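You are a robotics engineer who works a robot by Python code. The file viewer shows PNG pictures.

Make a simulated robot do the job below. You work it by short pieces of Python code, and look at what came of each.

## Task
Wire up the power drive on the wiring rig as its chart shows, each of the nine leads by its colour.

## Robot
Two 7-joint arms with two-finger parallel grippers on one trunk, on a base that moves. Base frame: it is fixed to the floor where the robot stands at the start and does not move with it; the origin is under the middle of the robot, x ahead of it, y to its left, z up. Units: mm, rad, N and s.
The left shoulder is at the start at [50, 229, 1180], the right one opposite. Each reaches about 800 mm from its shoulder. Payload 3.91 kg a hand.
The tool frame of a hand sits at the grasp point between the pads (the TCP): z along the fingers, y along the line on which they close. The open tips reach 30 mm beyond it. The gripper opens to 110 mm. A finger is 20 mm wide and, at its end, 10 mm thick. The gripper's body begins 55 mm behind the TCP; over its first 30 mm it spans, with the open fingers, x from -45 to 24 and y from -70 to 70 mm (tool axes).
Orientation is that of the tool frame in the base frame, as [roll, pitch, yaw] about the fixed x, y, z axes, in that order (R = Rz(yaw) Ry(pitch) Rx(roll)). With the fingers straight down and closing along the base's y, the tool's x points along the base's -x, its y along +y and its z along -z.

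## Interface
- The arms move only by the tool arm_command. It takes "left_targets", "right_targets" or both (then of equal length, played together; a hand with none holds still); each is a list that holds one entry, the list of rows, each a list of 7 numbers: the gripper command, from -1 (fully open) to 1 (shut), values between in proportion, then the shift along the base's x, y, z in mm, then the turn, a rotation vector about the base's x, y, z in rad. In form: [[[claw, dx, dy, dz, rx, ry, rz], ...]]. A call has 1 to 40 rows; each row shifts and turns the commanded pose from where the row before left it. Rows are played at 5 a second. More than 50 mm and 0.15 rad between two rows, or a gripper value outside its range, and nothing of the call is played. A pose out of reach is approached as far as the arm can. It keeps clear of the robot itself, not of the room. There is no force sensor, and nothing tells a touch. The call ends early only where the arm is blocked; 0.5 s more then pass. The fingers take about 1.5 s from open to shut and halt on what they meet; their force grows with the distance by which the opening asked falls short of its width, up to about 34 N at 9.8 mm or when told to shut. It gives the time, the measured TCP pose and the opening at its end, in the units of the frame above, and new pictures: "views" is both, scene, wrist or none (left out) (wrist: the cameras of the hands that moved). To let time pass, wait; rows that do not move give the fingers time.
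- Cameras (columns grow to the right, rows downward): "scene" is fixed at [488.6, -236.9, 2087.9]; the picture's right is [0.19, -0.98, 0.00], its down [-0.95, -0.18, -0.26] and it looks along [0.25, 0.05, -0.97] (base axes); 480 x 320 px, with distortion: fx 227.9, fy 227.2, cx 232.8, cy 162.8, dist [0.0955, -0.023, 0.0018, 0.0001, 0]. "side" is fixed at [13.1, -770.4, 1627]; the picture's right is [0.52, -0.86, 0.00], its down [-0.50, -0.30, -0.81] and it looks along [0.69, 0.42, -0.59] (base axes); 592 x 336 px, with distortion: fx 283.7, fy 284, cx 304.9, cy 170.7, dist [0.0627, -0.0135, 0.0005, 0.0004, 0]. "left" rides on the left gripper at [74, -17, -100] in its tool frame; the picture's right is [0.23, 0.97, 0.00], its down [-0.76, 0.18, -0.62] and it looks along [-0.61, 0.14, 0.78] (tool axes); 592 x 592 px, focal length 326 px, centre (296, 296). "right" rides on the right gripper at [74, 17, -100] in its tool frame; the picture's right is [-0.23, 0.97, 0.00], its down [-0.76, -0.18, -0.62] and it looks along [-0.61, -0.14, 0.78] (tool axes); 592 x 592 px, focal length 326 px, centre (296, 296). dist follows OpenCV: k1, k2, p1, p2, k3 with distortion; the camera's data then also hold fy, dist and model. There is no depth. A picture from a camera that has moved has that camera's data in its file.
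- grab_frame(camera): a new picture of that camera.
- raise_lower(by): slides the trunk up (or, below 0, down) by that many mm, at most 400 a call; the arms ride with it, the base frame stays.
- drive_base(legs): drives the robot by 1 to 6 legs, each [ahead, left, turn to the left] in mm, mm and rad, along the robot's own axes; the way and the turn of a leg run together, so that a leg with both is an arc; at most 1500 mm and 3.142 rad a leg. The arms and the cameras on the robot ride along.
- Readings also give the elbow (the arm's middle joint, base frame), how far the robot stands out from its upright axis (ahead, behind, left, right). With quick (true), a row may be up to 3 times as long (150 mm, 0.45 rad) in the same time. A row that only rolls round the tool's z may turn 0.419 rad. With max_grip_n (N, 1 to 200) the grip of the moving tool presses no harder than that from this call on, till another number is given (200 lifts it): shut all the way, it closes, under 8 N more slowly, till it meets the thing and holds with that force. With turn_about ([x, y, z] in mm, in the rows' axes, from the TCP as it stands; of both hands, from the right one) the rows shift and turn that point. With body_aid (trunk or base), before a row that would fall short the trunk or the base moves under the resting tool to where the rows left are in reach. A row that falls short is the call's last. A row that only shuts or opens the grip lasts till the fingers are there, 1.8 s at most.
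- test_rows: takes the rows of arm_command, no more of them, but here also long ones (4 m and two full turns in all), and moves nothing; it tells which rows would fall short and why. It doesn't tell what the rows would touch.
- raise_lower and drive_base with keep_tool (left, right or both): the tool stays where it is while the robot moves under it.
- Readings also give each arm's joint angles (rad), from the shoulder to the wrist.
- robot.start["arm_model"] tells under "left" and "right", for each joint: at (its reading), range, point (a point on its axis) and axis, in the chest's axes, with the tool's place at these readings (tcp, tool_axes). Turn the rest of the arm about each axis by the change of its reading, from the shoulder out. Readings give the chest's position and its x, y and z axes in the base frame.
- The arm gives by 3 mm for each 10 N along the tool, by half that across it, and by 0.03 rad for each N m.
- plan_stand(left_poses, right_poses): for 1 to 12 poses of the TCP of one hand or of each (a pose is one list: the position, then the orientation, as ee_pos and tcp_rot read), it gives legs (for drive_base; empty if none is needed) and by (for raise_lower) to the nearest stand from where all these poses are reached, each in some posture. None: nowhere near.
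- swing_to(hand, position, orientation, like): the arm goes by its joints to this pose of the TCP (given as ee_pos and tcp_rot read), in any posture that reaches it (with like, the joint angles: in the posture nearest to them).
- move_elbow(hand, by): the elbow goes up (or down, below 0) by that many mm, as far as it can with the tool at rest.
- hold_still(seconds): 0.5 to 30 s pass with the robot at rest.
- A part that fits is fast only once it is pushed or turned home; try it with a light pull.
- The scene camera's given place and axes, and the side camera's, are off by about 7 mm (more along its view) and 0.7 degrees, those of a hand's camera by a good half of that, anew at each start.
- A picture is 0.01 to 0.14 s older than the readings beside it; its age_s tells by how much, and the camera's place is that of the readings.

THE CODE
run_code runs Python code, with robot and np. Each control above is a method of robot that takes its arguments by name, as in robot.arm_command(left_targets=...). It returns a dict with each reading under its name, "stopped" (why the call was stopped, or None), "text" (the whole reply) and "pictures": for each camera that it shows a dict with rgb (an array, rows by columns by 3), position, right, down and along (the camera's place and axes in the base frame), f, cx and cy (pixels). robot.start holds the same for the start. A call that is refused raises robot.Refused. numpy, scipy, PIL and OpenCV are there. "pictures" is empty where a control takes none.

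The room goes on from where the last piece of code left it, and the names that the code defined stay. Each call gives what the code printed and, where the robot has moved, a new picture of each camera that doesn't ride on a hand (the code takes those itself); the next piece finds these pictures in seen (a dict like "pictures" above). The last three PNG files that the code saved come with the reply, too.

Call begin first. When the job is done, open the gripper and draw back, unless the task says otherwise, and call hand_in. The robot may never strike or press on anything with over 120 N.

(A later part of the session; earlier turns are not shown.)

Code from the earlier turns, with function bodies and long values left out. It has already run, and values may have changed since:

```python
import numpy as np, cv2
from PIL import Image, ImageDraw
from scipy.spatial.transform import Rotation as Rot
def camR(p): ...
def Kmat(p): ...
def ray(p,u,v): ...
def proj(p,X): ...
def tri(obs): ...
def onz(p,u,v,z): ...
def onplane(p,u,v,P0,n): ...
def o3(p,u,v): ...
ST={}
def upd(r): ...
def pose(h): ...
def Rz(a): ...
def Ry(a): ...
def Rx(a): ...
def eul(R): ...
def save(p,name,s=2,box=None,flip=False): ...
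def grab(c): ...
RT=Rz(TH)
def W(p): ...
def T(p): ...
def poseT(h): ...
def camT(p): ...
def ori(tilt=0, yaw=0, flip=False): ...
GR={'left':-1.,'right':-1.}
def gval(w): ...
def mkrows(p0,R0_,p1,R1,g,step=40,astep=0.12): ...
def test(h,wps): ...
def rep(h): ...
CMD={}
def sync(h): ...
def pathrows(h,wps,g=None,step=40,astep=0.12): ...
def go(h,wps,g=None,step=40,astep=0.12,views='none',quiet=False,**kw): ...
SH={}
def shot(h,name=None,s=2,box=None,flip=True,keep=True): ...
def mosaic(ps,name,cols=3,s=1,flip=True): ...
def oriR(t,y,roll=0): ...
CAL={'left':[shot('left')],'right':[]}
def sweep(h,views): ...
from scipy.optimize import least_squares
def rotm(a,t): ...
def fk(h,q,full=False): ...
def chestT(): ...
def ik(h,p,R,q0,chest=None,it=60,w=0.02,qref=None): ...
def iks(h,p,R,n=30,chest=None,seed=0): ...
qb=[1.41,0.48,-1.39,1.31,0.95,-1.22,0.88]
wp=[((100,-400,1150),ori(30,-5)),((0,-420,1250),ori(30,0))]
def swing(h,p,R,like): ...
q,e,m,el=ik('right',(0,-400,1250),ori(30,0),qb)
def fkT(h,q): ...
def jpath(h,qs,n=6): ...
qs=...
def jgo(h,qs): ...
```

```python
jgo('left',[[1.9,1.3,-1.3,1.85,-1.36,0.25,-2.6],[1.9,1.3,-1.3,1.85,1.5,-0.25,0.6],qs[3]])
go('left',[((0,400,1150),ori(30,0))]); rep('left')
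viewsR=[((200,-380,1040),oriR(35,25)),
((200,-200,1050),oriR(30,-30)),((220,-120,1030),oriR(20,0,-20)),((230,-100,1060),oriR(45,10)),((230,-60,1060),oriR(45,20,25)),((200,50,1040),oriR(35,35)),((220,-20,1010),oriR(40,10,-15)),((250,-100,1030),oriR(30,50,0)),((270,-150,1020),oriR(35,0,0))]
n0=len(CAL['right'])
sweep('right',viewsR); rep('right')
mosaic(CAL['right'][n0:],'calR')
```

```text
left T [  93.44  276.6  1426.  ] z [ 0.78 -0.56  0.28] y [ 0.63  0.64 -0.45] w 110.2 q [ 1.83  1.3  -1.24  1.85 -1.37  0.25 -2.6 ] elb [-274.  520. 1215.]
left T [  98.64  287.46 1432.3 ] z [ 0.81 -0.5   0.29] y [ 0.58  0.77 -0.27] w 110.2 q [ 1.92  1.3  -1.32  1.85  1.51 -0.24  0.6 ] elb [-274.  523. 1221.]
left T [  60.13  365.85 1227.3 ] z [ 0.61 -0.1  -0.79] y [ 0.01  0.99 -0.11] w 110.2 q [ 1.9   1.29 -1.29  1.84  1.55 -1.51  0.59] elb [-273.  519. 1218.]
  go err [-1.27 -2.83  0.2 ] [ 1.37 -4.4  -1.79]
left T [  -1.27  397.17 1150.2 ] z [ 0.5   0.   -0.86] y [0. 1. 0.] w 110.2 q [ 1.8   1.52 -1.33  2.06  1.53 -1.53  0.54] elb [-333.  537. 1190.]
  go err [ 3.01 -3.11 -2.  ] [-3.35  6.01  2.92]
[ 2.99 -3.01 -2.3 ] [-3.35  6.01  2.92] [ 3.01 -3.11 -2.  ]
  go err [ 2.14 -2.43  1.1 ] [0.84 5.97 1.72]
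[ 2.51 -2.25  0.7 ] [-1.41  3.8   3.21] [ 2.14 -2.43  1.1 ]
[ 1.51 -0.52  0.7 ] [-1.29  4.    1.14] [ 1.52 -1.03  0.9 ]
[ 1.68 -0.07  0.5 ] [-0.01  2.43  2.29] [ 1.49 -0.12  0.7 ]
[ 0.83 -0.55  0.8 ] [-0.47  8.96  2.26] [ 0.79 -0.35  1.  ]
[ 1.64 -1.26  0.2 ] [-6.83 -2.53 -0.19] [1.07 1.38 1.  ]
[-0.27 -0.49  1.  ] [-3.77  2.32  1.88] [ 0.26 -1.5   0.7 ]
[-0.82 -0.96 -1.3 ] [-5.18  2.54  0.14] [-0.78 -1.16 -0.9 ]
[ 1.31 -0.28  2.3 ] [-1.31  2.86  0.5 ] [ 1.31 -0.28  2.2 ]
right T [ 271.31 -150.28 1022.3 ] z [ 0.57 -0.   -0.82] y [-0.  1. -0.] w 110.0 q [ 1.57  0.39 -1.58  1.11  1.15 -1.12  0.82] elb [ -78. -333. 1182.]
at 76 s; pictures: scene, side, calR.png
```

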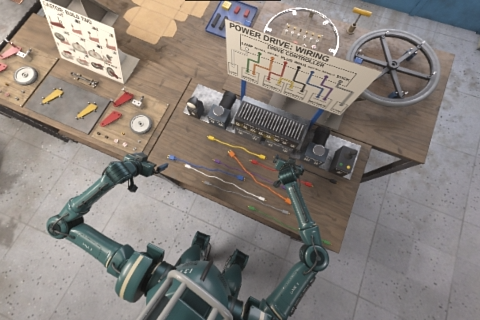

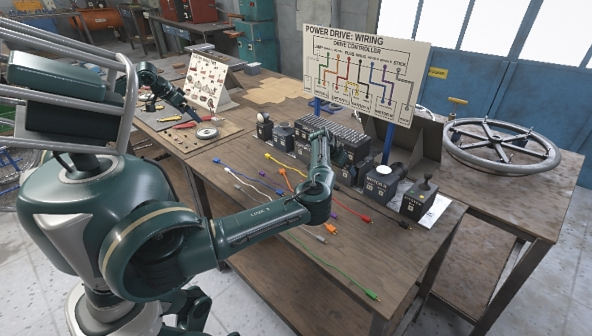

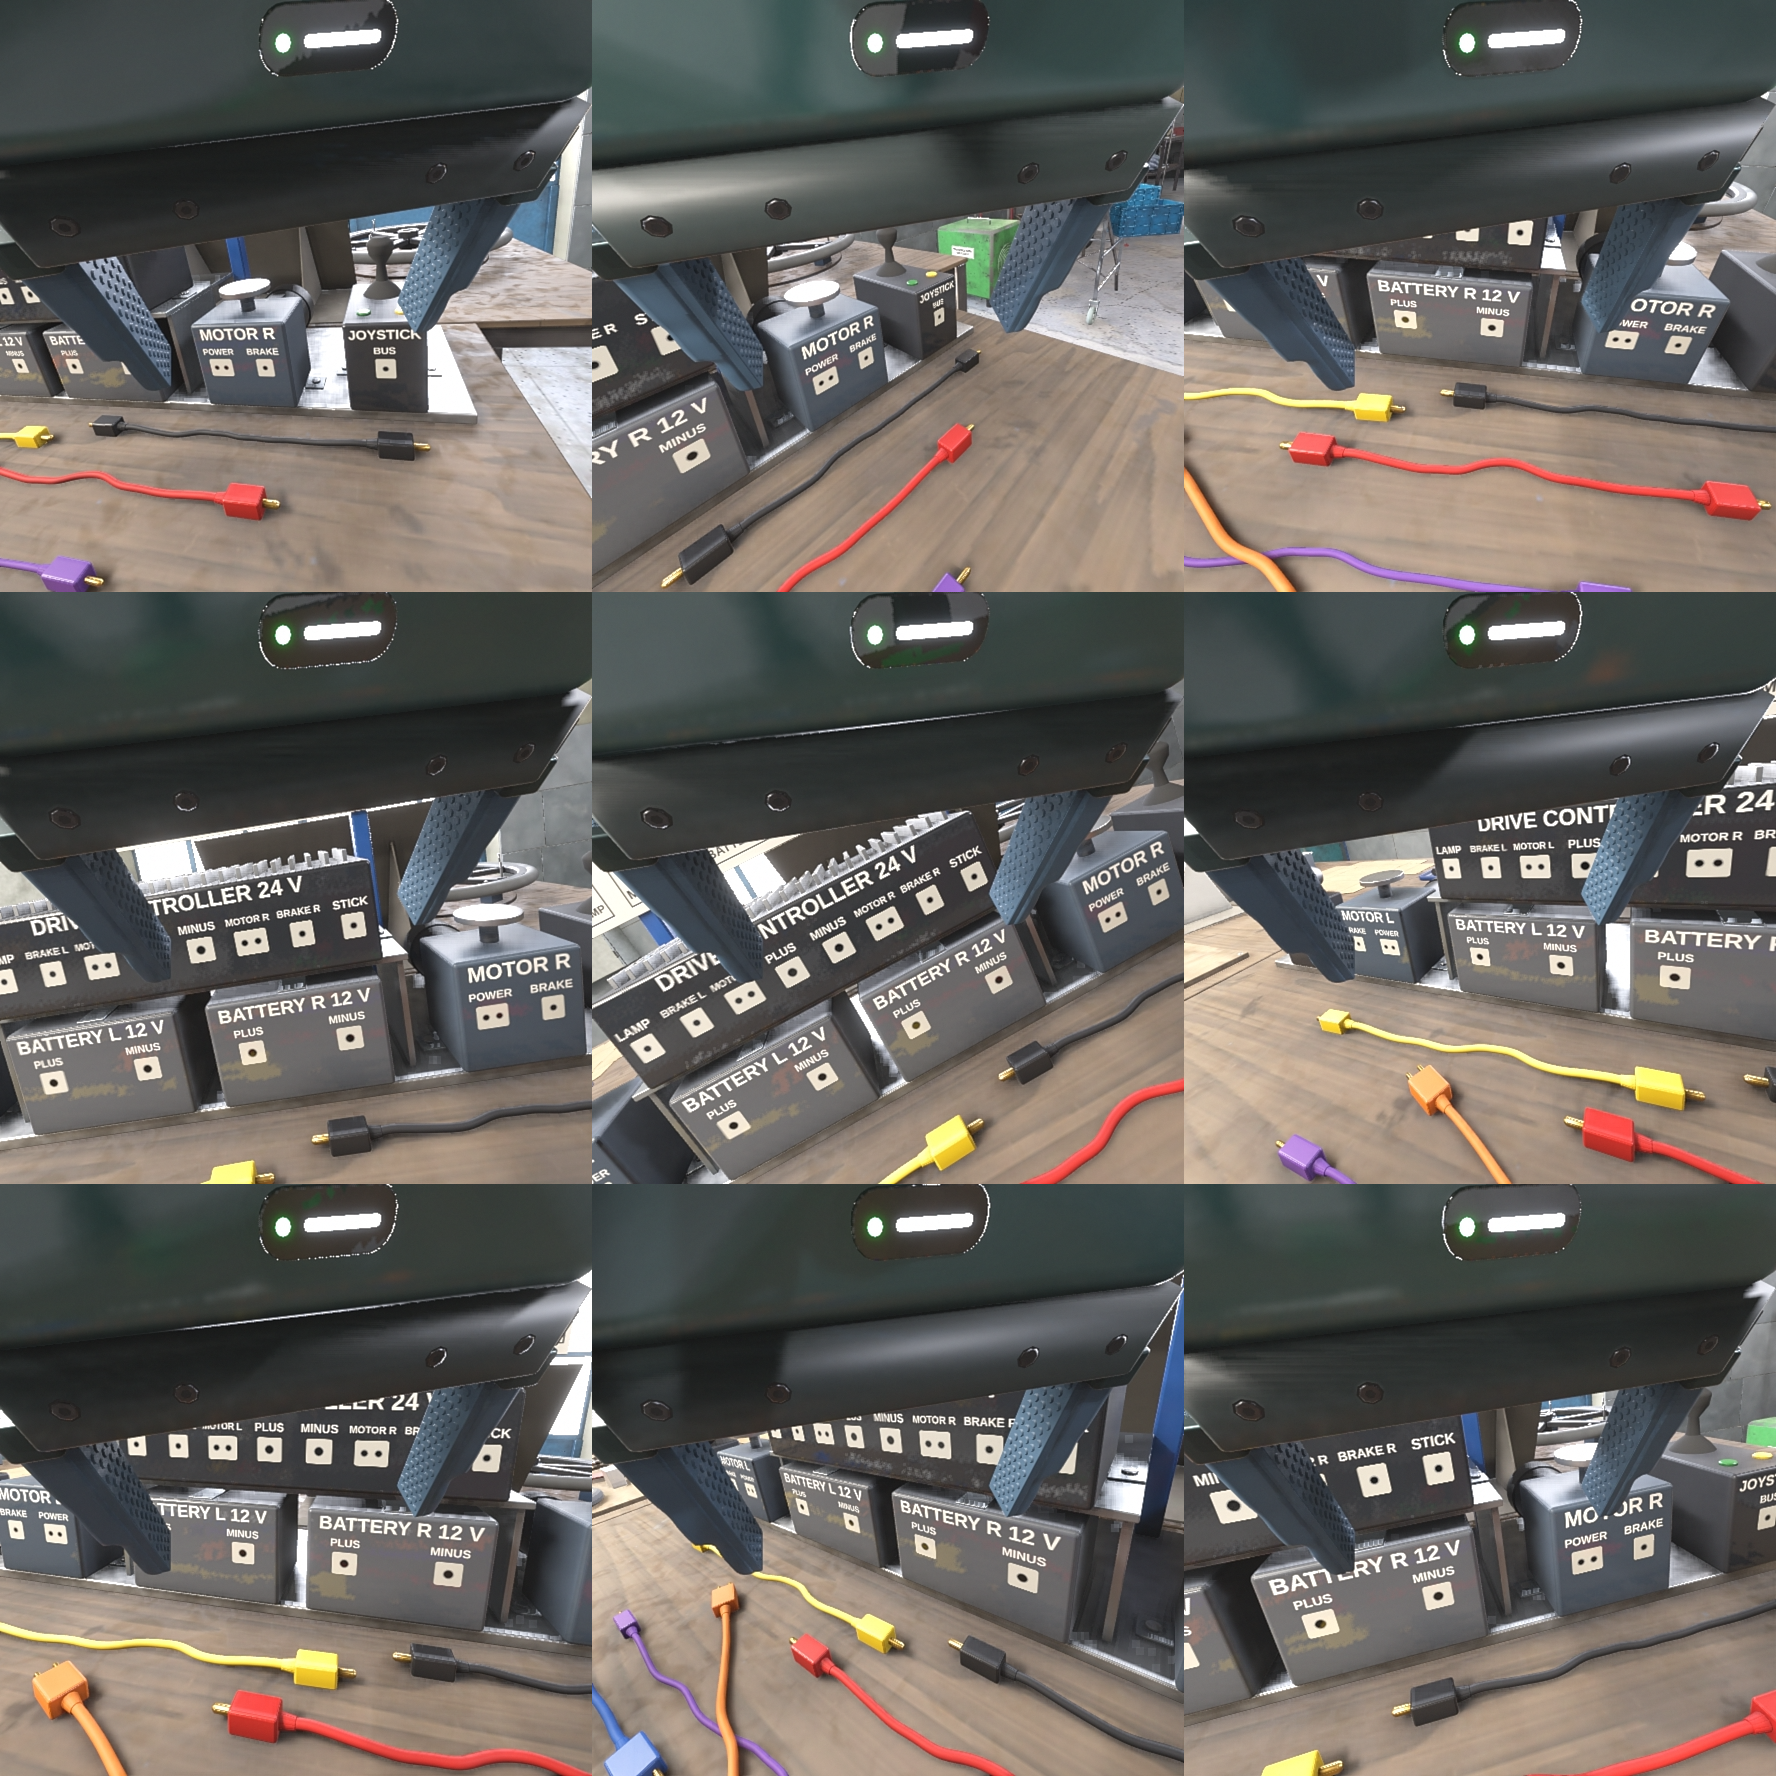

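```python
def F(p,u,v,s=1): return (p,591-((u+.5)/s-.5),591-((v+.5)/s-.5))
A0,A1,A2=CAL['left'][:3]; B0=CAL['right'][0]; B1=CAL['right'][1]
for k,o in {'cLAMP':[F(A0,299,1035,3),F(A1,221,329)],'cSTICK':[F(A0,1314,1190,3),F(A1,571,384),F(B0,247,383)],'bL+':[F(A0,328,1357,3),F(A1,226,442),F(A2,1030-592,427)],
 'bR-':[F(A0,1191,1481,3),F(A1,523,486),F(B0,248,479)],'mLb':[F(A1,22,413),F(A2,837-592,383)],'mLp':[F(A1,82,421),F(A2,891-592,395)],'lamp':[F(A2,719-592,356),F(CAL['left'][3],1469-1184,365)],
 'mRp':[F(B0,371,461),F(B1,869-592,399)],'mRb':[F(B0,423,453),F(B1,923-592,387)],'stick':[F(B0,550,434),F(B1,1041-592,360),F(CAL['right'][2],1475-1184,371)],
 'bL-':[F(A0,612,1398,3),F(A1,323,457),F(B0,72,506)],'bR+':[F(A0,918,1442,3),F(A1,428,472),F(B0,163,492)]}.items(): print(k,*tri(o))
```

```text
cLAMP [ 364.53  151.64 1007.22] [0.3, 0.3]
cSTICK [ 361.55 -139.58 1008.2 ] [0.6, 0.6, 0.3]
bL+ [364.7  134.83 912.1 ] [1.1, 0.7, 1.8]
bR- [ 361.95 -123.27  912.7 ] [0.6, 0.6, 0.4]
mLb [363.54 303.91 913.01] [1.3, 1.3]
mLp [361.66 253.75 914.63] [1.1, 1.1]
lamp [369.73 427.29 909.81] [0.9, 0.9]
mRp [ 358.84 -241.22  915.59] [0.6, 0.6]
mRb [ 364.15 -291.78  912.58] [0.6, 0.6]
stick [ 366.61 -412.97  911.59] [1.0, 0.8, 0.7]
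bL- [361.66  51.32 912.16] [1.1, 0.6, 0.9]
bR+ [361.73 -39.77 912.57] [1.1, 0.8, 0.5]
at 76 s; pictures: none, as the robot has not moved
```

```python
lib6=r'''
from scipy import ndimage as ndi
HE={}
def nomHE(h):
    p=robot.start['pictures'][h]; tp=np.array(robot.start[h+'_ee_pos']); tR=Rot.from_euler('xyz',robot.start[h+'_tcp_rot']).as_matrix()
    return tR.T@(p['position']-tp), Rot.from_matrix(tR.T@camR(p)).as_matrix()
def mkcam(p,tp,tR,he=None,f=None):
    t,R=he or HE[p['hand']]; q=dict(p); q['position']=tp+tR@t; Rc=tR@R; q['right'],q['down'],q['along']=Rc.T
    if f: q['f']=f
    return q
def cal(p): return mkcam(p,*p['tcp'])
def pj(p,X):
    Xc=(np.asarray(X,float)-p['position'])@camR(p); return np.stack([p['cx']+p['f']*Xc[...,0]/Xc[...,2],p['cy']+p['f']*Xc[...,1]/Xc[...,2]],-1)
def rectify(p,C,a,b,ra,rb,s):
    # picture of the plane C + x*a + y*b ; columns along a, rows along b
    xs=np.arange(-ra*s,ra*s+1)/s; ys=np.arange(-rb*s,rb*s+1)/s
    X=np.array(C,float)+xs[None,:,None]*np.array(a,float)+ys[:,None,None]*np.array(b,float)
    uv=pj(p,X).astype(np.float32)
    return cv2.remap(p['rgb'],uv[...,0],uv[...,1],cv2.INTER_CUBIC),xs,ys,uv
def detsock(p,X,dbl=False,dbg=False):
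    Xc=(X-p['position'])@camR(p)
    if Xc[2]<40: return None
    s=6; im,xs,ys,uv=rectify(p,X,(0,-1,0),(0,0,-1),22,19,s)
    c=uv[len(ys)//2,len(xs)//2]
    if min(c)<12 or max(c)>580: return None
    g=im.astype(float)[...,:2].mean(2); cen=g[len(ys)//2-50:len(ys)//2+50,len(xs)//2-50:len(xs)//2+50]
    hi=np.percentile(cen,80); lo=np.percentile(g,25)
    if hi-lo<35: return None
    m=ndi.binary_fill_holes(g>(hi+lo)/2); m=ndi.binary_opening(m,np.ones((25,25)))
    lab,n=ndi.label(m); k=lab[len(ys)//2,len(xs)//2]
    if k==0: return None
    m=lab==k; yy,xx=np.nonzero(m); w=np.sqrt(12*xx.var())/s; hh=np.sqrt(12*yy.var())/s
    if m.sum()/s/s<0.97*w*hh or not(17<hh<24) or not((24<w<31) if dbl else (17<w<24)) or abs(np.corrcoef(xx,yy)[0,1])>.06: return None
    cx,cy=xx.mean(),yy.mean()
    inner=ndi.binary_erosion(m,np.ones((19,19))); d=np.clip((hi*0.8-g),0,None)*inner
    if d.sum()<1000: return None
    hy,hx=ndi.center_of_mass(d)
    P=lambda x,y: X+np.array([0,-(x/s-22),-(y/s-19)])
    if np.hypot(hx-cx,hy-cy)/s>1.2: return None
    return dict(uv=pj(p,P(cx,cy)),huv=pj(p,P(hx,hy)),w=w,h=hh,off=P(hx,hy)-P(cx,cy),P=P(cx,cy),im=im)
'''
open('lib6.py','w').write(lib6); exec(lib6)
for h in('left','right'): HE[h]=nomHE(h)
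print(HE)
SK={}
for i,n in enumerate(['cLAMP','cBL','cML','cP','cM','cMR','cBR','cST']): SK[n]=np.array([363,151.6-i*41.6,1007.5])
for n,v in dict(lamp=426,mLb=303,mLp=253,bLp=134,bLm=51,bRp=-40,bRm=-123,mRp=-241,mRb=-292,stick=-413).items(): SK[n]=np.array([363,v,912.5])
DBL={'cML','cMR','mLp','mRp'}
def allobs(views):
    O=[]
    for i,p in enumerate(views):
        c=p.get('cam') or cal(p)
        for n,X in SK.items():
            d=detsock(c,X,n in DBL)
            if d: O.append((i,n,d))
    return O
VW=CAL['left']+CAL['right']; O=allobs(VW); print(len(O))
for n in SK:
    ds=[d for i,m,d in O if m==n]
    if ds: print(n,len(ds),np.mean([d['w'] for d in ds]).round(1),np.mean([d['h'] for d in ds]).round(1),np.mean([d['off'] for d in ds],0),np.std([d['P'] for d in ds],0))
```

```text
{'left': (array([ 73.39, -14.7 , -99.92]), array([[ 0.23, -0.76, -0.61],
       [ 0.97,  0.18,  0.14],
       [ 0.  , -0.62,  0.78]])), 'right': (array([  72.41,   18.9 , -100.06]), array([[-0.23, -0.76, -0.61],
       [ 0.97, -0.18, -0.14],
       [-0.  , -0.62,  0.78]]))}
163
cLAMP 6 18.1 19.9 [ 0.    0.22 -0.01] [0.   2.28 1.26]
cBL 8 18.2 20.0 [ 0.    0.2  -0.04] [0.   2.07 0.69]
cML 11 26.1 20.0 [ 0.    0.13 -0.03] [0.   2.54 0.93]
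cP 8 21.1 20.1 [ 0.    0.16 -0.04] [0.   2.53 0.98]
cM 8 21.1 20.0 [ 0.    0.12 -0.  ] [0.   2.37 1.05]
cMR 8 26.0 20.1 [ 0.    0.04 -0.  ] [0.   2.71 1.24]
cBR 9 18.0 20.0 [ 0.   -0.01 -0.02] [0.   1.86 1.28]
cST 7 18.0 19.9 [ 0.   -0.03 -0.03] [0.   1.78 1.33]
lamp 3 18.1 19.9 [ 0.    0.29 -0.1 ] [0.   1.07 0.33]
mLb 5 17.9 19.9 [ 0.    0.24 -0.17] [0.   1.07 1.58]
mLp 8 25.9 20.1 [ 0.    0.44 -0.19] [0.   2.16 1.38]
bLp 11 21.0 20.0 [ 0.    0.25 -0.15] [0.   2.51 1.53]
bLm 14 21.0 20.0 [ 0.    0.18 -0.16] [0.   2.28 1.57]
bRp 15 21.1 20.0 [ 0.    0.13 -0.07] [0.   2.   1.38]
bRm 13 20.9 19.9 [ 0.    0.   -0.16] [0.   1.96 1.29]
mRp 12 25.8 20.0 [ 0.   -0.05 -0.15] [0.   1.94 1.73]
mRb 12 17.9 20.0 [ 0.   -0.11 -0.17] [0.   2.16 1.82]
stick 5 18.1 20.0 [ 0.   -0.05 -0.14] [0.   1.52 0.99]
at 76 s; pictures: none, as the robot has not moved
```

```python
for p in VW[::2]:
    tp,tR=p['tcp']; print(p['hand'],tR.T@(p['position']-tp), 1000*Rot.from_matrix(HE[p['hand']][1].T@tR.T@camR(p)).as_rotvec())
names=list(SK)
NOM={h:nomHE(h) for h in HE}
def BA(VW,O,sp=0.7,sr=0.002,src='tcp'):
    nv=len(VW)
    def unpack(x):
        he={h:(NOM[h][0]+x[6*k:6*k+3],NOM[h][1]@Rot.from_rotvec(x[6*k+3:6*k+6]/100).as_matrix()) for k,h in enumerate(('left','right'))}
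        S={n:SK[n]+x[14+3*i:17+3*i] for i,n in enumerate(names)}
        d=x[14+3*len(names):].reshape(nv,6)
        cams=[]
        for p,dd in zip(VW,d):
            if src=='tcp': tp,tR=p['tcp']
            else:
                tR=camR(p)@NOM[p['hand']][1].T; tp=p['position']-tR@NOM[p['hand']][0]
            cams.append(mkcam(p,tp+dd[:3],Rot.from_rotvec(dd[3:]/100).as_matrix()@tR,he[p['hand']],325.8+x[12+(p['hand']=='right')]))
        return he,S,d,cams
    def res(x):
        he,S,d,cams=unpack(x)
        r=[(pj(cams[i],S[n])-o['uv'])/0.12 for i,n,o in O]
        return np.r_[np.ravel(r),(d[:,:3]/sp).ravel(),(d[:,3:]/100/sr).ravel(),x[:12]/np.tile([5,5,5,1,1,1],2),x[12:14]/1.0]
    s=least_squares(res,np.zeros(14+3*len(names)+6*nv),loss='soft_l1')
    he,S,d,cams=unpack(s.x); r=s.fun[:2*len(O)]*.12
    sd=np.sqrt(np.diag(np.linalg.inv(s.jac.T@s.jac)))
    print('cost',s.cost,'rms px',r.std(),'he',s.x[:14],'sd',sd[:14]); print('pose err',d[:,:3].std(0),d[:,3:].std(0)*10)
    return he,S,d,cams
he,S_,d,cams=BA(VW,O)
he2,S2,d2,cams2=BA(VW,O,src='cam')
for n in names: print(n,S_[n],S2[n])
print(np.c_[d[:,:3],d[:,3:]*10])
```

```text
left [ 72.91 -16.24 -99.25] [ 1.21 -0.45  3.33]
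left [  72.8   -16.86 -101.68] [-0.91 -2.55  1.16]
left [  74.28  -16.75 -100.04] [-0.31  1.04  4.15]
left [  73.43  -17.41 -100.21] [-1.65 -0.72  5.02]
left [  74.03  -16.35 -101.47] [ 2.21 -1.08  1.84]
right [  74.16   18.69 -100.55] [-0.77 -4.03 -1.5 ]
right [  72.61   17.64 -100.78] [-0.02 -0.26 -0.95]
right [  72.74   18.11 -100.43] [ 0.72 -1.68  2.68]
right [ 73.26  16.5  -99.19] [-1.97 -0.16 -0.23]
right [ 73.82  17.71 -99.36] [-1.15 -1.4   2.11]
right [ 75.52  17.82 -99.86] [-0.47 -1.76  1.68]
cost 30.371347155204166 rms px 0.03200543659869867 he [ 3.15  0.97 -3.04 -0.51 -0.11  0.2   3.61 -1.35 -1.9  -0.4  -0.31  0.62 -0.14  0.17] sd [0.87 0.7  1.23 0.17 0.19 0.13 0.88 0.64 1.19 0.16 0.17 0.13 0.7  0.67]
pose err [0.5  0.51 0.54] [0.78 0.72 0.89]
cost 28.22728004512559 rms px 0.03065389482295514 he [ 3.31  3.42 -2.18 -0.46 -0.1  -0.02  2.89  0.29 -0.96 -0.35 -0.2   0.69 -0.38  0.16] sd [0.87 0.68 1.16 0.18 0.18 0.13 0.87 0.68 1.15 0.17 0.17 0.13 0.72 0.67]
pose err [0.46 0.48 0.6 ] [1.09 0.56 0.54]
cLAMP [ 362.89  156.03 1008.19] [ 362.59  156.01 1007.76]
cBL [ 362.79  113.88 1008.3 ] [ 362.54  113.93 1007.8 ]
cML [ 362.81   71.88 1008.32] [ 362.49   71.93 1007.79]
cP [ 362.81   29.76 1008.41] [ 362.44   29.83 1007.84]
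cM [ 362.84  -12.31 1008.44] [ 362.44  -12.22 1007.83]
cMR [ 362.91  -54.37 1008.48] [ 362.47  -54.24 1007.83]
cBR [ 362.91  -96.45 1008.56] [ 362.43  -96.29 1007.87]
cST [ 362.97 -138.55 1008.61] [ 362.46 -138.37 1007.88]
lamp [362.73 429.3  911.75] [361.99 428.95 911.9 ]
mLb [363.01 309.11 911.78] [362.67 309.21 911.57]
mLp [363.11 259.01 911.77] [362.91 259.2  911.41]
bLp [362.89 138.74 912.07] [362.64 138.9  911.59]
bLm [362.98  54.65 912.15] [362.62  54.82 911.63]
bRp [362.93 -37.5  912.3 ] [362.5  -37.3  911.71]
bRm [ 362.92 -121.61  912.48] [ 362.41 -121.34  911.83]
mRp [ 363.09 -241.88  912.56] [ 362.48 -241.54  911.8 ]
mRb [ 363.09 -291.93  912.66] [ 362.44 -291.56  911.85]
stick [ 362.95 -412.01  912.91] [ 361.89 -411.37  912.21]
[[ 1.42  0.48 -0.14  0.83  0.2  -0.47]
 [-0.21 -1.04 -0.61 -0.47 -0.67 -2.3 ]
 [-0.39  0.4  -0.44 -0.63  0.51 -0.95]
 [-0.15 -0.01  0.27 -0.04 -0.15 -0.01]
 [-0.33  0.03 -0.86  0.26  0.62  1.04]
 [ 0.68 -0.49  0.69  0.36 -0.69  0.73]
 [ 0.43 -0.24  1.1   0.24 -0.85 -0.69]
 [-0.09 -0.19  0.04  0.8  -1.04  1.42]
 [-0.58  0.73  0.2  -1.12  1.27  0.72]
 [-0.81 -0.66  0.93  0.74  0.9   0.29]
 [ 0.33 -0.48 -0.46 -0.97  0.17 -0.76]
 [ 0.26 -0.07 -0.03 -1.36 -0.18  0.32]
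 [-0.32  1.03  0.34  1.16 -0.11  0.89]
 [-0.26  0.61  0.21 -0.15  0.01  0.48]
 [ 0.45  0.18 -0.1   0.85 -0.25 -0.96]
 [ 0.2  -0.36 -0.09 -1.01  1.17 -0.41]
 [ 0.08 -0.04 -0.17 -0.53 -1.08  0.19]
 [-0.39  0.72  0.38 -0.13  1.09  1.1 ]
 [ 0.53 -0.41 -0.71 -0.17 -0.48 -1.04]
 [ 0.16 -0.26  0.43  0.62 -0.98 -0.2 ]
 [-0.37  0.33 -0.93  1.48  0.37 -0.63]]
at 76 s; pictures: none, as the robot has not moved
```

```python
GIVEN={}
for h in('left','right'):
    ps=[p for p in VW if p['hand']==h]
    t=np.array([74,-17 if h=='left' else 17,-100.]); al=-t/np.linalg.norm(t); rt=np.cross([0,0,1.],t); rt/=np.linalg.norm(rt)
    R=np.array([rt,np.cross(al,rt),al]).T
    print(h,np.mean([p['tcp'][1].T@(p['position']-p['tcp'][0]) for p in ps],0), np.mean([1000*Rot.from_matrix(R.T@p['tcp'][1].T@camR(p)).as_rotvec() for p in ps],0))
    GIVEN[h]=(t,R)
def avgpose(p):
    t,R=GIVEN[p['hand']]; R2=camR(p)@R.T; R1=p['tcp'][1]
    Rm=Rot.from_matrix([R1,R2]).mean().as_matrix()
    return (p['tcp'][0]+p['position']-Rm@t)/2,Rm
for p in VW: p['raw']=p['tcp']; 
for p in VW: p['tcp']=avgpose(p)
NOM=GIVEN
he,S_,d,cams=BA(VW,O,sp=0.45,sr=0.001)
for n in names: print(n,S_[n])
for h in he: HE[h]=he[h]
for n in names: SK[n]=S_[n]
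for p,c in zip(VW,cams): p['cam']=c
print(HE)
def crop(p,X,r=40,s=7,flip=True):
    u,v=pj(p,X); im=Image.fromarray(p['rgb']).crop((int(u)-r,int(v)-r,int(u)+r,int(v)+r)).resize((2*r*s,2*r*s),Image.BICUBIC)
    return np.array(im)
R_=CAL['right']
def fx(p,u,v,z=858): return onz(p['cam'],591-u,591-v,z)
items=[(R_[9],253,1715-1184),(R_[9],315,1668-1184),(R_[9],60,1693-1184),(R_[9],433,1662-1184),(R_[10],640-592,1752-1184),(CAL['left'][6],1218-1184,1128-592)]
mosaic([crop(p['cam'],fx(p,u,v),50,6) for p,u,v in items],'plugs')
for p,u,v in items: print(fx(p,u,v))
```

```text
left [  73.29  -17.15 -100.41] [-23.8    2.16  -2.2 ]
right [  73.62   17.59 -100.52] [-22.84  -1.78   2.93]
cost 37.74258639479895 rms px 0.033702085646418606 he [ 2.63  3.59 -3.21 -1.67  0.01 -0.18  2.1   0.25 -1.85 -1.53 -0.26  0.78  0.    0.05] sd [0.61 0.45 0.83 0.11 0.12 0.08 0.6  0.43 0.81 0.1  0.11 0.08 0.63 0.6 ]
pose err [0.33 0.43 0.43] [0.62 0.27 0.44]
cLAMP [ 362.54  156.04 1007.92]
cBL [ 362.43  113.91 1008.01]
cML [ 362.44   71.93 1008.  ]
cP [ 362.43   29.83 1008.06]
cM [ 362.44  -12.22 1008.07]
cMR [ 362.5   -54.26 1008.09]
cBR [ 362.5   -96.32 1008.14]
cST [ 362.58 -138.41 1008.16]
lamp [362.09 428.99 911.82]
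mLb [362.56 309.11 911.68]
mLp [362.75 259.09 911.59]
bLp [362.57 138.84 911.78]
bLm [362.62  54.77 911.84]
bRp [362.54 -37.35 911.94]
bRm [ 362.52 -121.42  912.08]
mRp [ 362.67 -241.67  912.09]
mRb [ 362.65 -291.73  912.16]
stick [ 362.3  -411.71  912.45]
{'left': (array([  76.63,  -13.41, -103.21]), array([[ 0.23, -0.77, -0.6 ],
       [ 0.97,  0.18,  0.14],
       [ 0.  , -0.62,  0.79]])), 'right': (array([  76.1 ,   17.25, -101.85]), array([[-0.23, -0.77, -0.6 ],
       [ 0.97, -0.18, -0.14],
       [-0.  , -0.62,  0.79]]))}
[255.36   9.16 858.  ]
[300.56 -22.55 858.  ]
[243.77 135.89 858.  ]
[ 325.5  -107.91  858.  ]
[145.58  46.21 858.  ]
[247.63 139.12 858.  ]
at 76 s; pictures: plugs.png
```

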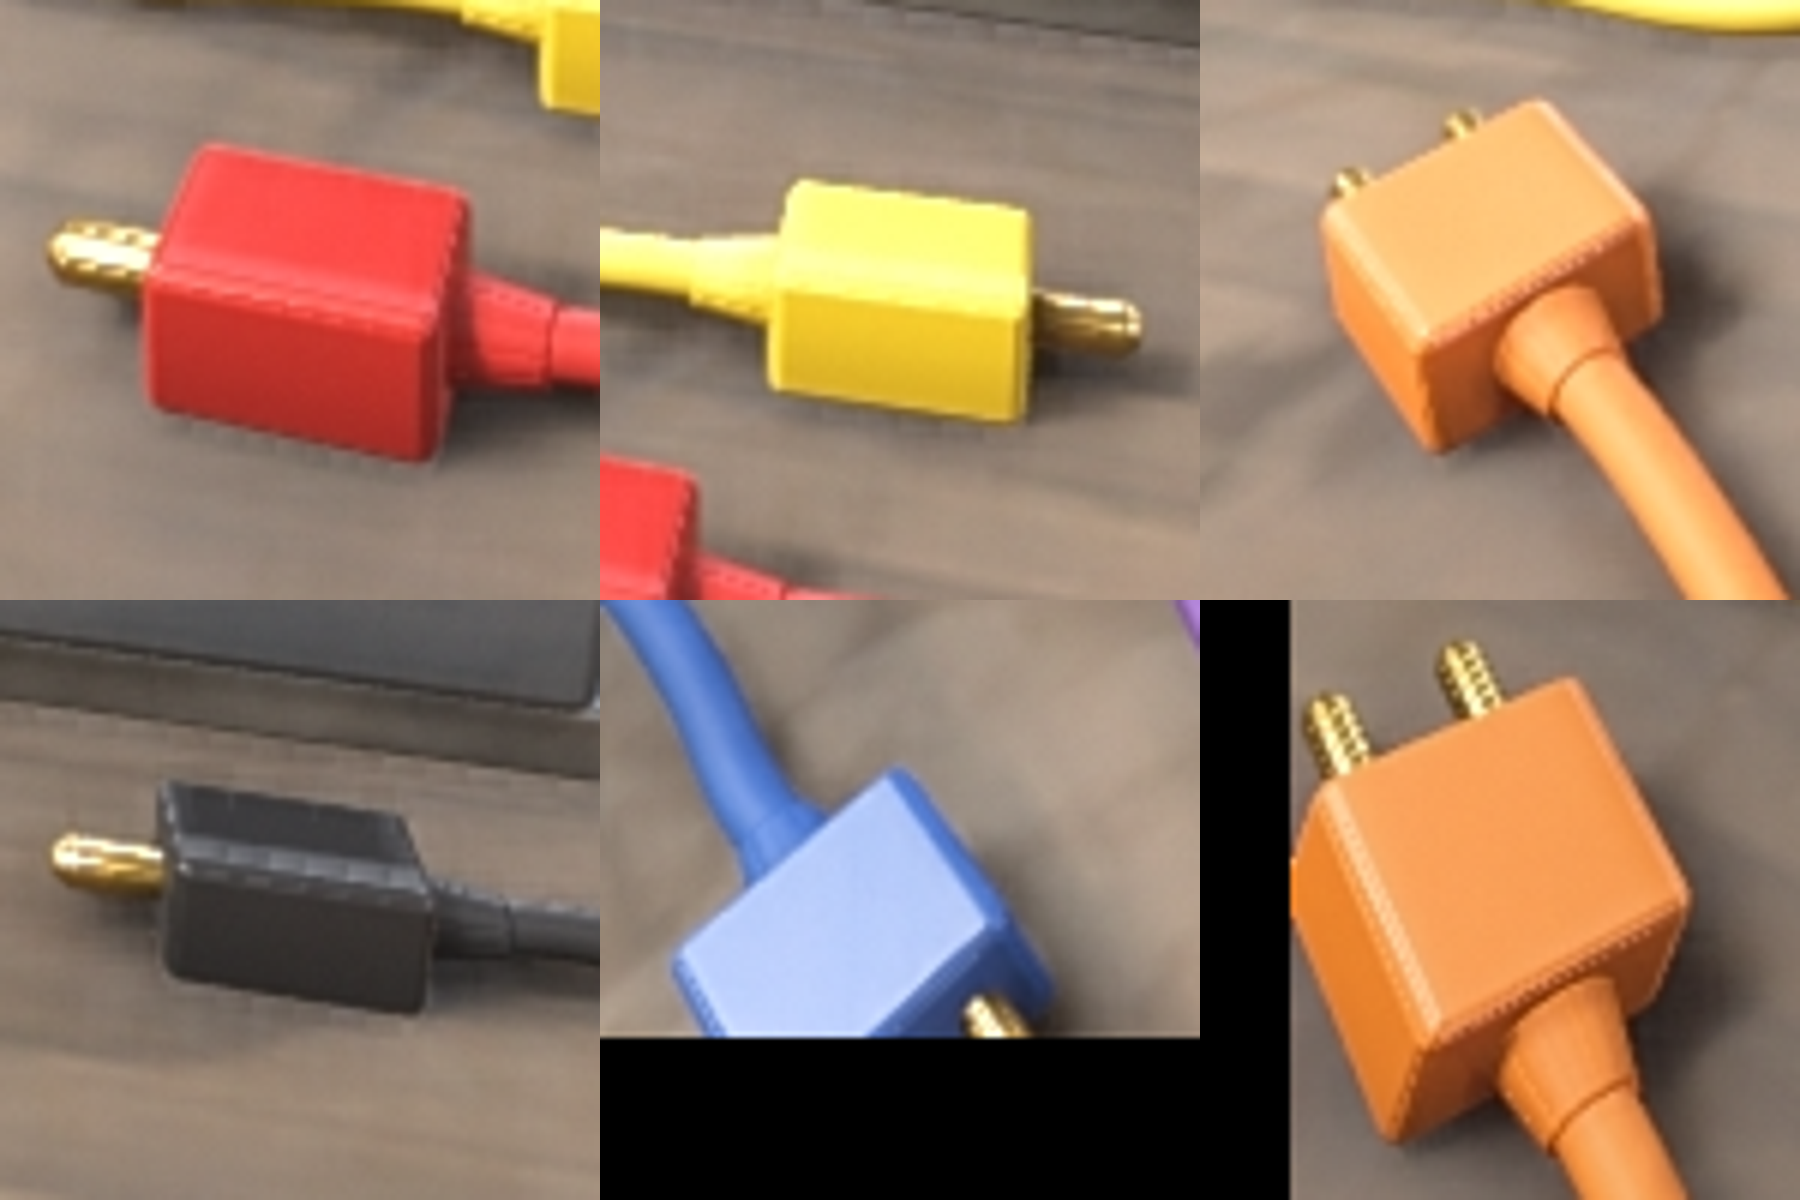

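```python
for h in('left','right'):
    ps=[p for p in VW if p['hand']==h]
    GIVEN[h]=(np.array([73.6,-17.2 if h=='left' else 17.2,-100.3]),Rot.from_matrix([p['raw'][1].T@camR(p) for p in ps]).mean().as_matrix())
for p in VW: p['tcp']=p['raw']; p['tcp']=avgpose(p)
NOM=GIVEN
he,S_,d,cams=BA(VW,O,sp=0.45,sr=0.001)
for h in he: HE[h]=he[h]
for n in names: SK[n]=S_[n]
for p,c in zip(VW,cams): p['cam']=c
print({n:SK[n].round(1).tolist() for n in names}); print(HE['left'][0],HE['right'][0])
lib7=r'''
from scipy.spatial import ConvexHull
def shot(h,name=None,s=2,box=None,flip=True):
    p=camT(grab(h))
    if h in('left','right'):
        p['tcp']=p['raw']=poseT(h); p['cmd']=CMD[h]; p['hand']=h; p['width']=ST[h+'_width']; p['q']=ST[h+'_joint angles']
        p['tcp']=avgpose(p); p['cam']=cal(p)
    else: flip=False
    if name:
        SH[name]=p
        if s: save(p,name,s,box,flip)
    return p
SG=np.array([[a,b,c] for a in(-1,1) for b in(-1,1) for c in(-1,1)],float)
RR=1.5
def silh(c,P,R,dim,dens=1.0):
    V=SG*(np.array(dim[:3])/2-RR); uv=pj(c,P+V@R.T); hv=ConvexHull(uv).vertices; out=[]
    for i,j in zip(hv,np.roll(hv,-1)):
        n=int(np.linalg.norm(uv[i]-uv[j])*dens/1.5)
        if n<2: continue
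        for t in (np.arange(n)+.5)/n: out.append((i,j,t))
    return np.array(out)
def silpts(c,P,R,dim,S):
    V=P+(SG*(np.array(dim[:3])/2-RR))@R.T; A=V[S[:,0].astype(int)]; B=V[S[:,1].astype(int)]
    X=A+(B-A)*S[:,2:3]; n=np.cross(A-c['position'],B-c['position']); n/=np.linalg.norm(n,axis=1)[:,None]
    n*=np.sign(((X-P)*n).sum(1))[:,None]; X=X+RR*n
    uv=pj(c,X); e=pj(c,B)-pj(c,A); n2=np.c_[e[:,1],-e[:,0]]; n2/=np.linalg.norm(n2,axis=1)[:,None]
    n2*=np.sign(((pj(c,X+n)-uv)*n2).sum(1))[:,None]
    return uv,n2,X
def segd(uv,a,b):
    t=np.clip(((uv-a)@(b-a))/max(1e-6,(b-a)@(b-a)),0,1); return np.linalg.norm(uv-a-t[:,None]*(b-a),axis=1)
def raybox(o,X,lo,hi):
    d=X-o; d=np.where(abs(d)<1e-9,1e-9,d); t1=(lo-o)/d; t2=(hi-o)/d
    tn=np.minimum(t1,t2).max(1); tf=np.maximum(t1,t2).min(1); return (tn<tf)&(tn<1.0)&(tf>0)
def hidden(c,X):
    t,Rh=HE[c['hand']]; tR=camR(c)@Rh.T; tp=c['position']-tR@t; Xt=(X-tp)@tR; w=c['width']/2
    m=raybox(t,Xt,np.array([-45,-72,-100]),np.array([25,72,-54.]))
    for s in(1,-1):
        y=sorted([s*(w-0.3),s*(w+14)]); m|=raybox(t,Xt,np.array([-11.5,y[0],-56]),np.array([11.5,y[1],31]))
    return m
def edges(c,P,R,dim,rng,dbl=False):
    S=silh(c,P,R,dim); uv,n2,X=silpts(c,P,R,dim,S); L=dim[0]; sc=c['f']/((P-c['position'])@c['along'])
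    ok=(uv.min(1)>rng+2)&(uv.max(1)<589-rng)&~hidden(c,X)
    for y in((-5.5,5.5) if dbl else (0,)):
        ok&=segd(uv,pj(c,P+R@[L/2,y,0]),pj(c,P+R@[L/2+12,y,0]))>3.2*sc+1
    ok&=segd(uv,pj(c,P+R@[-L/2,0,0]),pj(c,P+R@[-L/2-30,0,0]))>5.2*sc+1
    S,uv,n2=S[ok],uv[ok],n2[ok]
    if len(S)==0: return S,uv,n2,np.zeros(0)
    ts=np.arange(-rng-1,rng+1.01,.25); q=(uv[:,None]+ts[None,:,None]*n2[:,None]).astype(np.float32)
    im=c['rgb'].astype(np.float32); tg=np.c_[-n2[:,1],n2[:,0]].astype(np.float32)[:,None]
    pr=sum(cv2.remap(im,*(q+k*tg).transpose(2,0,1).copy(),cv2.INTER_CUBIC) for k in(-1,0,1))/3
    g=np.linalg.norm(pr[:,4:]-pr[:,:-4],axis=2); tt=ts[2:-2]
    k=np.argmax(g*np.exp(-.5*(tt/(rng*.8))**2),1); t=np.zeros(len(k)); st=np.zeros(len(k))
    for i,kk in enumerate(k):
        while 0<kk<len(tt)-1 and max(g[i,kk-1],g[i,kk+1])>g[i,kk]: kk+=1 if g[i,kk+1]>g[i,kk-1] else -1
        if 0<kk<len(tt)-1:
            a,b,d=g[i,kk-1:kk+2]; t[i]=tt[kk]+.25*.5*(a-d)/min(a-2*b+d,-1e-6); st[i]=b
    ok=st>12
    return S[ok],(uv+t[:,None]*n2)[ok],n2[ok],np.clip(st[ok]/50,0,1)
def fitplug(cs,model,x0,sig,dbl=False,rngs=(6,4,3,2,1.5,1.5),info=False):
    x0=np.array(x0,float); x=x0.copy(); sig=np.array(sig,float)
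    for rng in rngs:
        E=[edges(c,*model(x),rng,dbl) for c in cs]
        def res(x):
            m=model(x); r=[]
            for c,(S,uv,n2,w) in zip(cs,E):
                if len(S): r.append(((silpts(c,*m,S)[0]-uv)*n2).sum(1)*w/(0.2*rng))
            r=np.concatenate(r+[np.zeros(0)]); r=np.sign(r)*np.sqrt(np.log1p(r*r))
            return np.r_[r*.6,(x-x0)/sig]
        s=least_squares(res,x,x_scale=sig); x=s.x
    m=model(x); r=np.concatenate([((silpts(c,*m,S)[0]-uv)*n2).sum(1) for c,(S,uv,n2,w) in zip(cs,E) if len(S)]+[np.zeros(0)])
    return x,dict(n=len(r),inl=int((abs(r)<.5).sum()),med=round(float(np.median(abs(r))),2) if len(r) else 9,sd=np.sqrt(np.diag(np.linalg.inv(s.jac.T@s.jac))))
def overlay(c,P,R,dim,dbl=False,r=50,s=6,extra=None,ctr=None):
    u,v=pj(c,P if ctr is None else ctr); u0,v0=int(u)-r,int(v)-r
    im=Image.fromarray(c['rgb']).crop((u0,v0,u0+2*r,v0+2*r)).resize((2*r*s,2*r*s),Image.BICUBIC); d=ImageDraw.Draw(im)
    f=lambda q:((q[0]-u0+.5)*s,(q[1]-v0+.5)*s)
    uv,_,X=silpts(c,P,R,dim,silh(c,P,R,dim,.6)); hd=hidden(c,X)
    for q,hh in zip(uv,hd): x,y=f(q); d.ellipse((x-1.5,y-1.5,x+1.5,y+1.5),fill=(255,0,255) if hh else (0,255,255))
    for y in((-5.5,5.5) if dbl else (0,)):
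        d.line([f(pj(c,P+R@[dim[0]/2,y,0])),f(pj(c,P+R@[dim[0]/2+PINL,y,0]))],fill=(0,0,255),width=1)
    for X in (extra if extra is not None else []):
        x,y=f(pj(c,X)); d.line((x-6,y,x+6,y),fill=(0,255,0)); d.line((x,y-6,x,y+6),fill=(0,255,0))
    return np.array(im)
PINL=14
'''
open('lib7.py','w').write(lib7); exec(lib7)
ims=[]
for nm,x0,dbl in(('redL',[255,9,858,90,30,17,16],0),('yelR',[300,-22,858,-90,30,17,16],0),('orL',[245,137,858,70,30,22,16],1)):
    mod=lambda x:(x[:3],Rz(np.radians(x[3])),x[4:7])
    cs=[p['cam'] for p in VW if 25<pj(p['cam'],x0[:3]).min() and pj(p['cam'],x0[:3]).max()<567 and not hidden(p['cam'],np.array([x0[:3]],float))[0]]
    x,inf=fitplug(cs,mod,x0,[10,10,10,20,3,3,3],dbl,rngs=(10,8,6,4,3,2,1.5,1.5)); print(nm,len(cs),x,inf)
    ims+=[overlay(c,*mod(x),dbl) for c in cs[-3:]]
mosaic(ims,'fit')
```

```text
cost 36.08441556604553 rms px 0.03369000686851394 he [ 3.43  3.48 -2.6  -0.48 -0.1  -0.07  2.86  0.35 -1.26 -0.4  -0.17  0.63  0.    0.05] sd [0.61 0.45 0.83 0.11 0.12 0.08 0.6  0.43 0.81 0.1  0.11 0.08 0.63 0.6 ]
pose err [0.33 0.43 0.43] [0.62 0.27 0.45]
{'cLAMP': [362.5, 156.0, 1008.0], 'cBL': [362.4, 113.9, 1008.0], 'cML': [362.4, 71.9, 1008.0], 'cP': [362.4, 29.8, 1008.1], 'cM': [362.4, -12.2, 1008.1], 'cMR': [362.5, -54.3, 1008.1], 'cBR': [362.5, -96.3, 1008.2], 'cST': [362.6, -138.4, 1008.2], 'lamp': [362.1, 429.0, 911.9], 'mLb': [362.6, 309.1, 911.7], 'mLp': [362.8, 259.1, 911.6], 'bLp': [362.6, 138.8, 911.8], 'bLm': [362.6, 54.8, 911.9], 'bRp': [362.5, -37.4, 912.0], 'bRm': [362.5, -121.4, 912.1], 'mRp': [362.7, -241.7, 912.1], 'mRb': [362.7, -291.7, 912.2], 'stick': [362.3, -411.7, 912.5]}
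[  77.03  -13.72 -102.9 ] [  76.46   17.55 -101.56]
redL 7 [255.25   7.64 858.56  90.09  29.74  16.31  17.36] {'n': 555, 'inl': 507, 'med': 0.17, 'sd': array([0.08, 0.04, 0.1 , 0.17, 0.09, 0.15, 0.2 ])}
yelR 9 [299.75 -23.28 858.82 -87.44  29.94  16.94  16.19] {'n': 542, 'inl': 502, 'med': 0.12, 'sd': array([0.09, 0.04, 0.1 , 0.19, 0.09, 0.17, 0.18])}
orL 5 [247.91 140.05 857.35  65.31  30.    21.89  14.52] {'n': 328, 'inl': 313, 'med': 0.1, 'sd': array([0.08, 0.07, 0.12, 0.16, 0.12, 0.07, 0.17])}
at 76 s; pictures: fit.png
```

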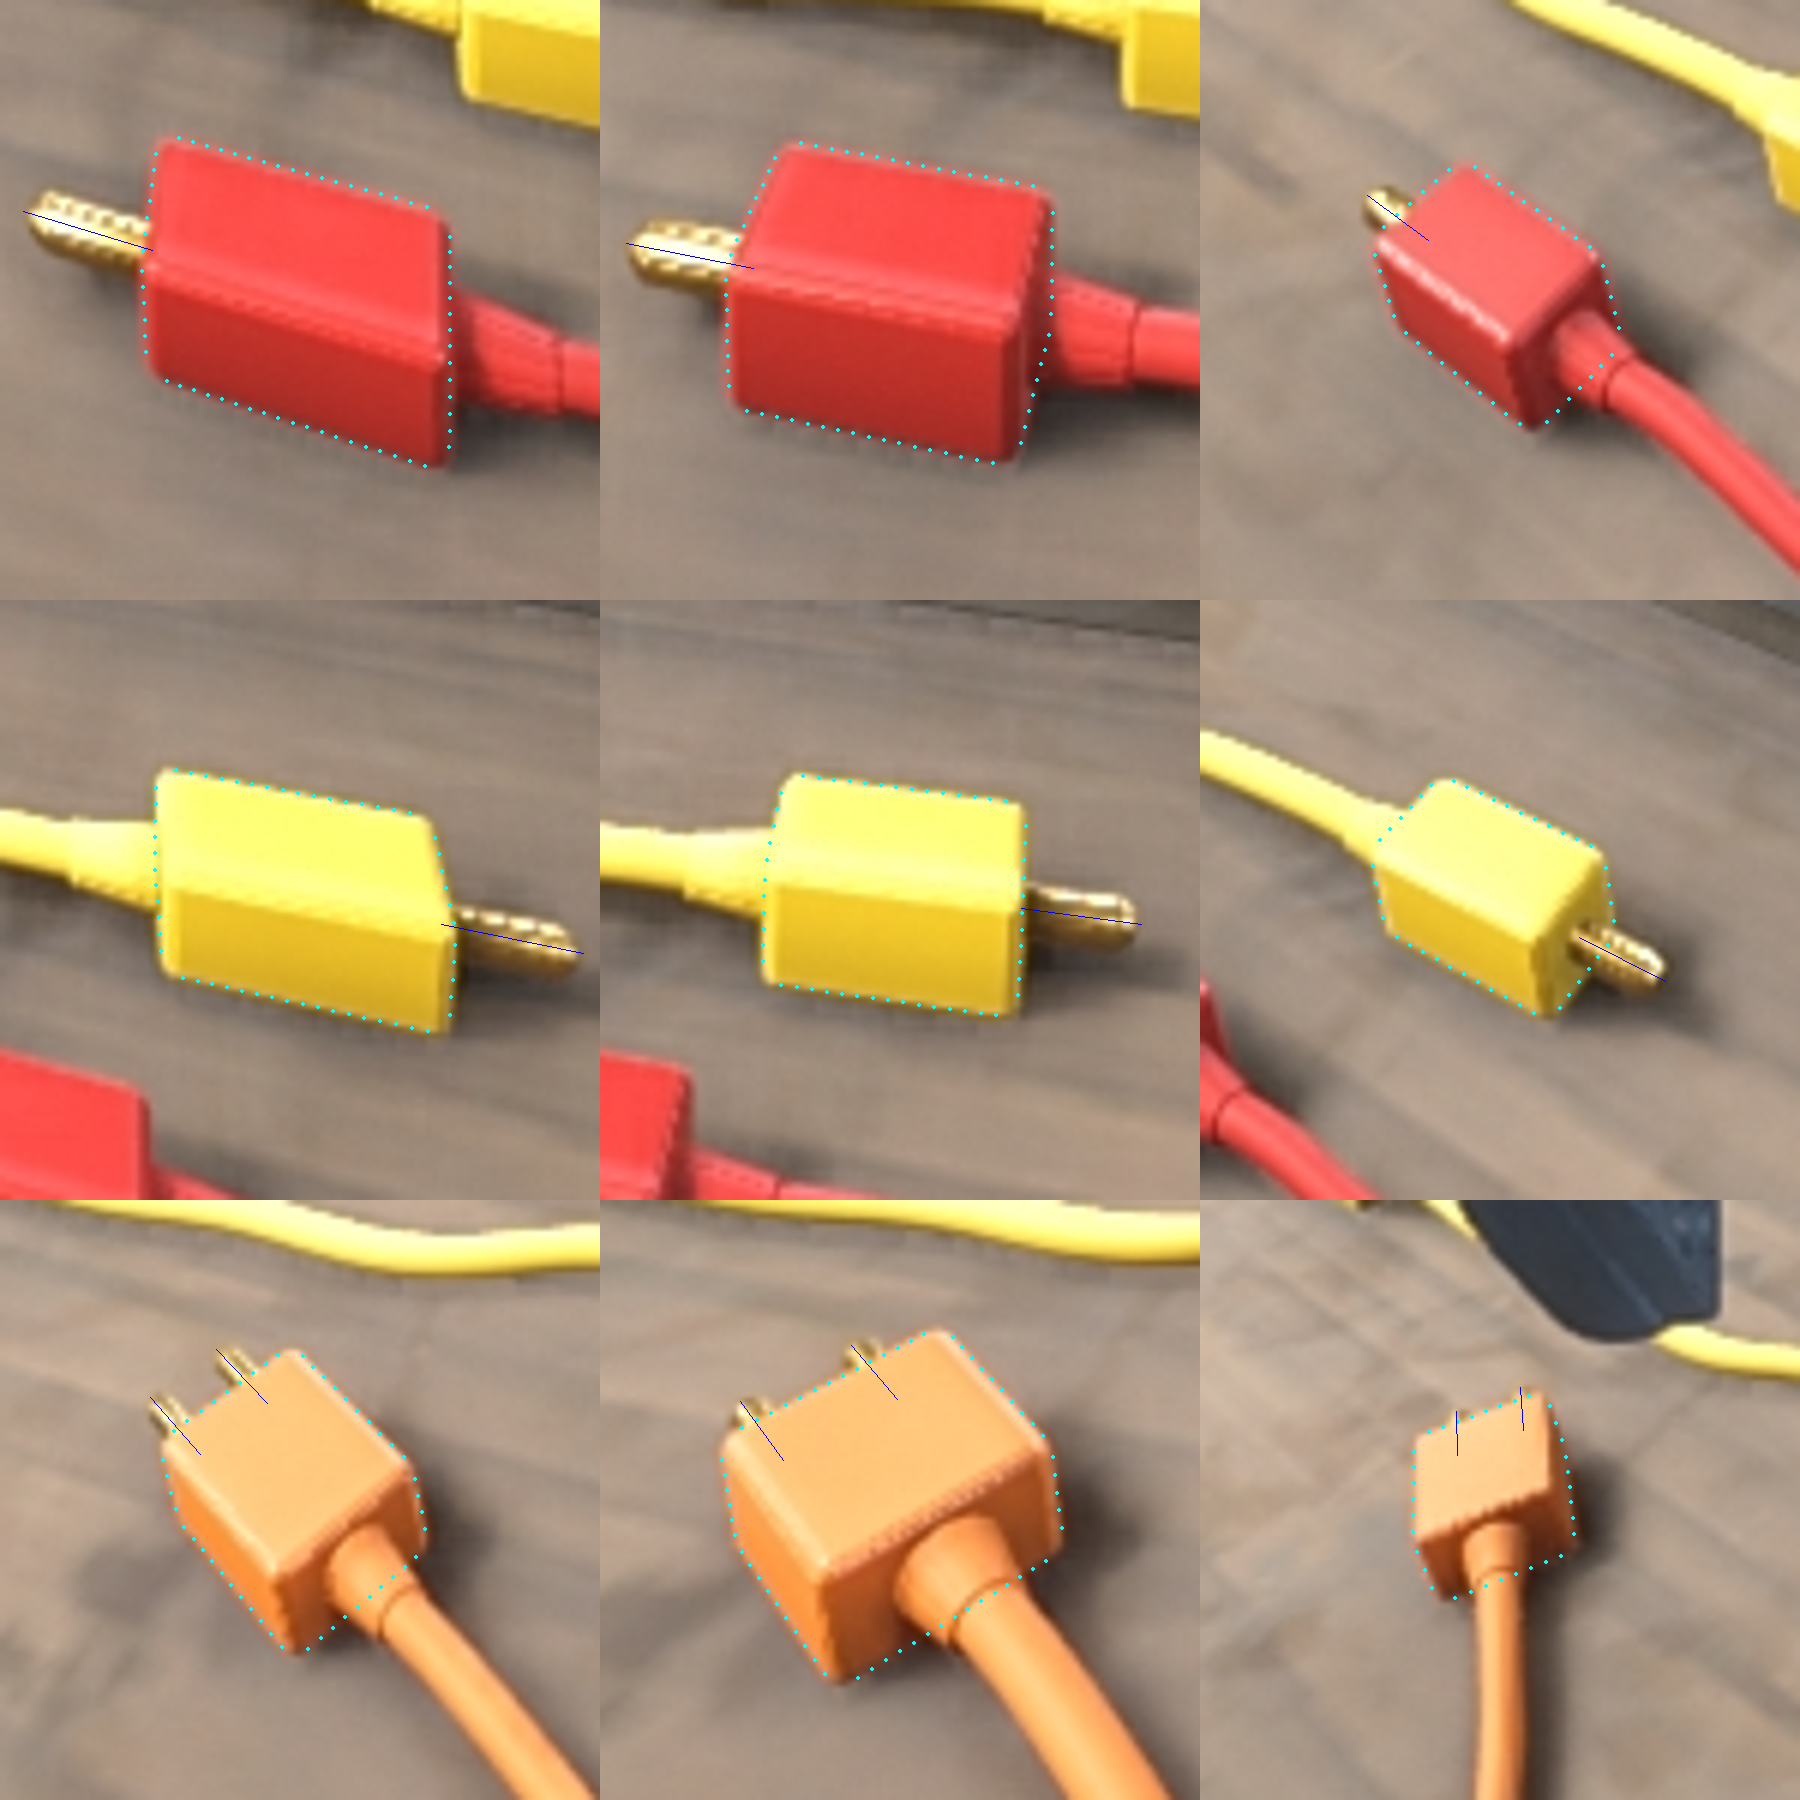

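```python
go('right',[((150,-330,1100),ori(10,0))]); go('left',[((120,380,1100),ori(10,0))])
def grip(h,w,**kw):
    GR[h]=gval(w) if w>0 else 1.0
    r=upd(robot.arm_command(**{h+'_targets':[[[GR[h],0,0,0,0,0,0]]]},views='none',**kw)); return ST[h+'_width']
def toolcam(p): return mkcam(p,np.zeros(3),np.eye(3))
ims=[];FP=[]
for h in('left','right'):
    for w in(60,25,0):
        grip(h,w); upd(robot.hold_still(seconds=0.5)); p=shot(h); FP.append(p); c=toolcam(p); ww=ST[h+'_width']; print(h,w,ww)
        ex=[[x,s*ww/2,z] for x in(-10,10) for s in(-1,1) for z in(30,0)]
        ims.append(overlay(c,np.array([0,0,200.]),np.eye(3),[4,4,4],r=100,s=3,extra=np.array(ex),ctr=np.array([0,0,15.])))
mosaic(ims,'fing')
```

```text
left 60 60.1
Traceback (most recent call last):
  File "code23", line 12, in <module>
    ims.append(overlay(c,np.array([0,0,200.]),np.eye(3),[4,4,4],r=100,s=3,extra=np.array(ex),ctr=np.array([0,0,15.])))
               ~~~~~~~^^^^^^^^^^^^^^^^^^^^^^^^^^^^^^^^^^^^^^^^^^^^^^^^^^^^^^^^^^^^^^^^^^^^^^^^^^^^^^^^^^^^^^^^^^^^^^^
IndexError: too many indices for array: array is 1-dimensional, but 2 were indexed
at 81 s; pictures: scene, side
```

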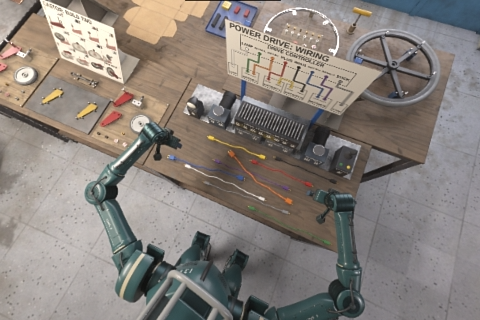

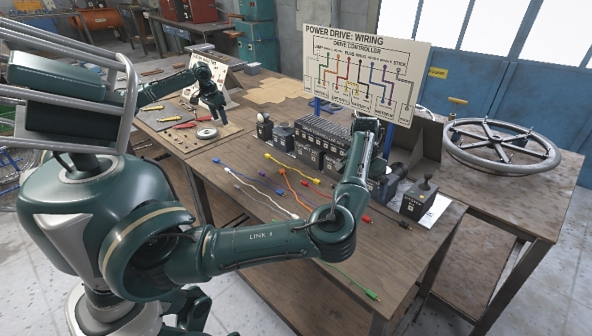

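```python
def marks(c,ctr,segs,r=100,s=3):
    u,v=pj(c,ctr); u0,v0=int(u)-r,int(v)-r
    im=Image.fromarray(c['rgb']).crop((u0,v0,u0+2*r,v0+2*r)).resize((2*r*s,2*r*s),Image.BICUBIC); d=ImageDraw.Draw(im)
    f=lambda q:((q[0]-u0+.5)*s,(q[1]-v0+.5)*s)
    for sg in segs: d.line([f(pj(c,np.array(X,float))) for X in sg],fill=(255,255,0),width=1)
    return np.array(im)
ims=[];FP=[]
for h in('left','right'):
    for w in(60,25,0):
        grip(h,w); upd(robot.hold_still(seconds=0.5)); p=shot(h); FP.append(p); c=toolcam(p); ww=ST[h+'_width']; print(h,w,ww)
        segs=[[(10,s*ww/2,-20),(10,s*ww/2,30),(-10,s*ww/2,30),(-10,s*ww/2,-20)] for s in(-1,1)]
        ims.append(marks(c,np.array([0,0,10.]),segs))
mosaic(ims,'fing')
```

```text
left 60 60.1
left 25 25.3
left 0 0.0
right 60 59.8
right 25 24.8
right 0 0.0
at 88 s; pictures: scene, side, fing.png
```

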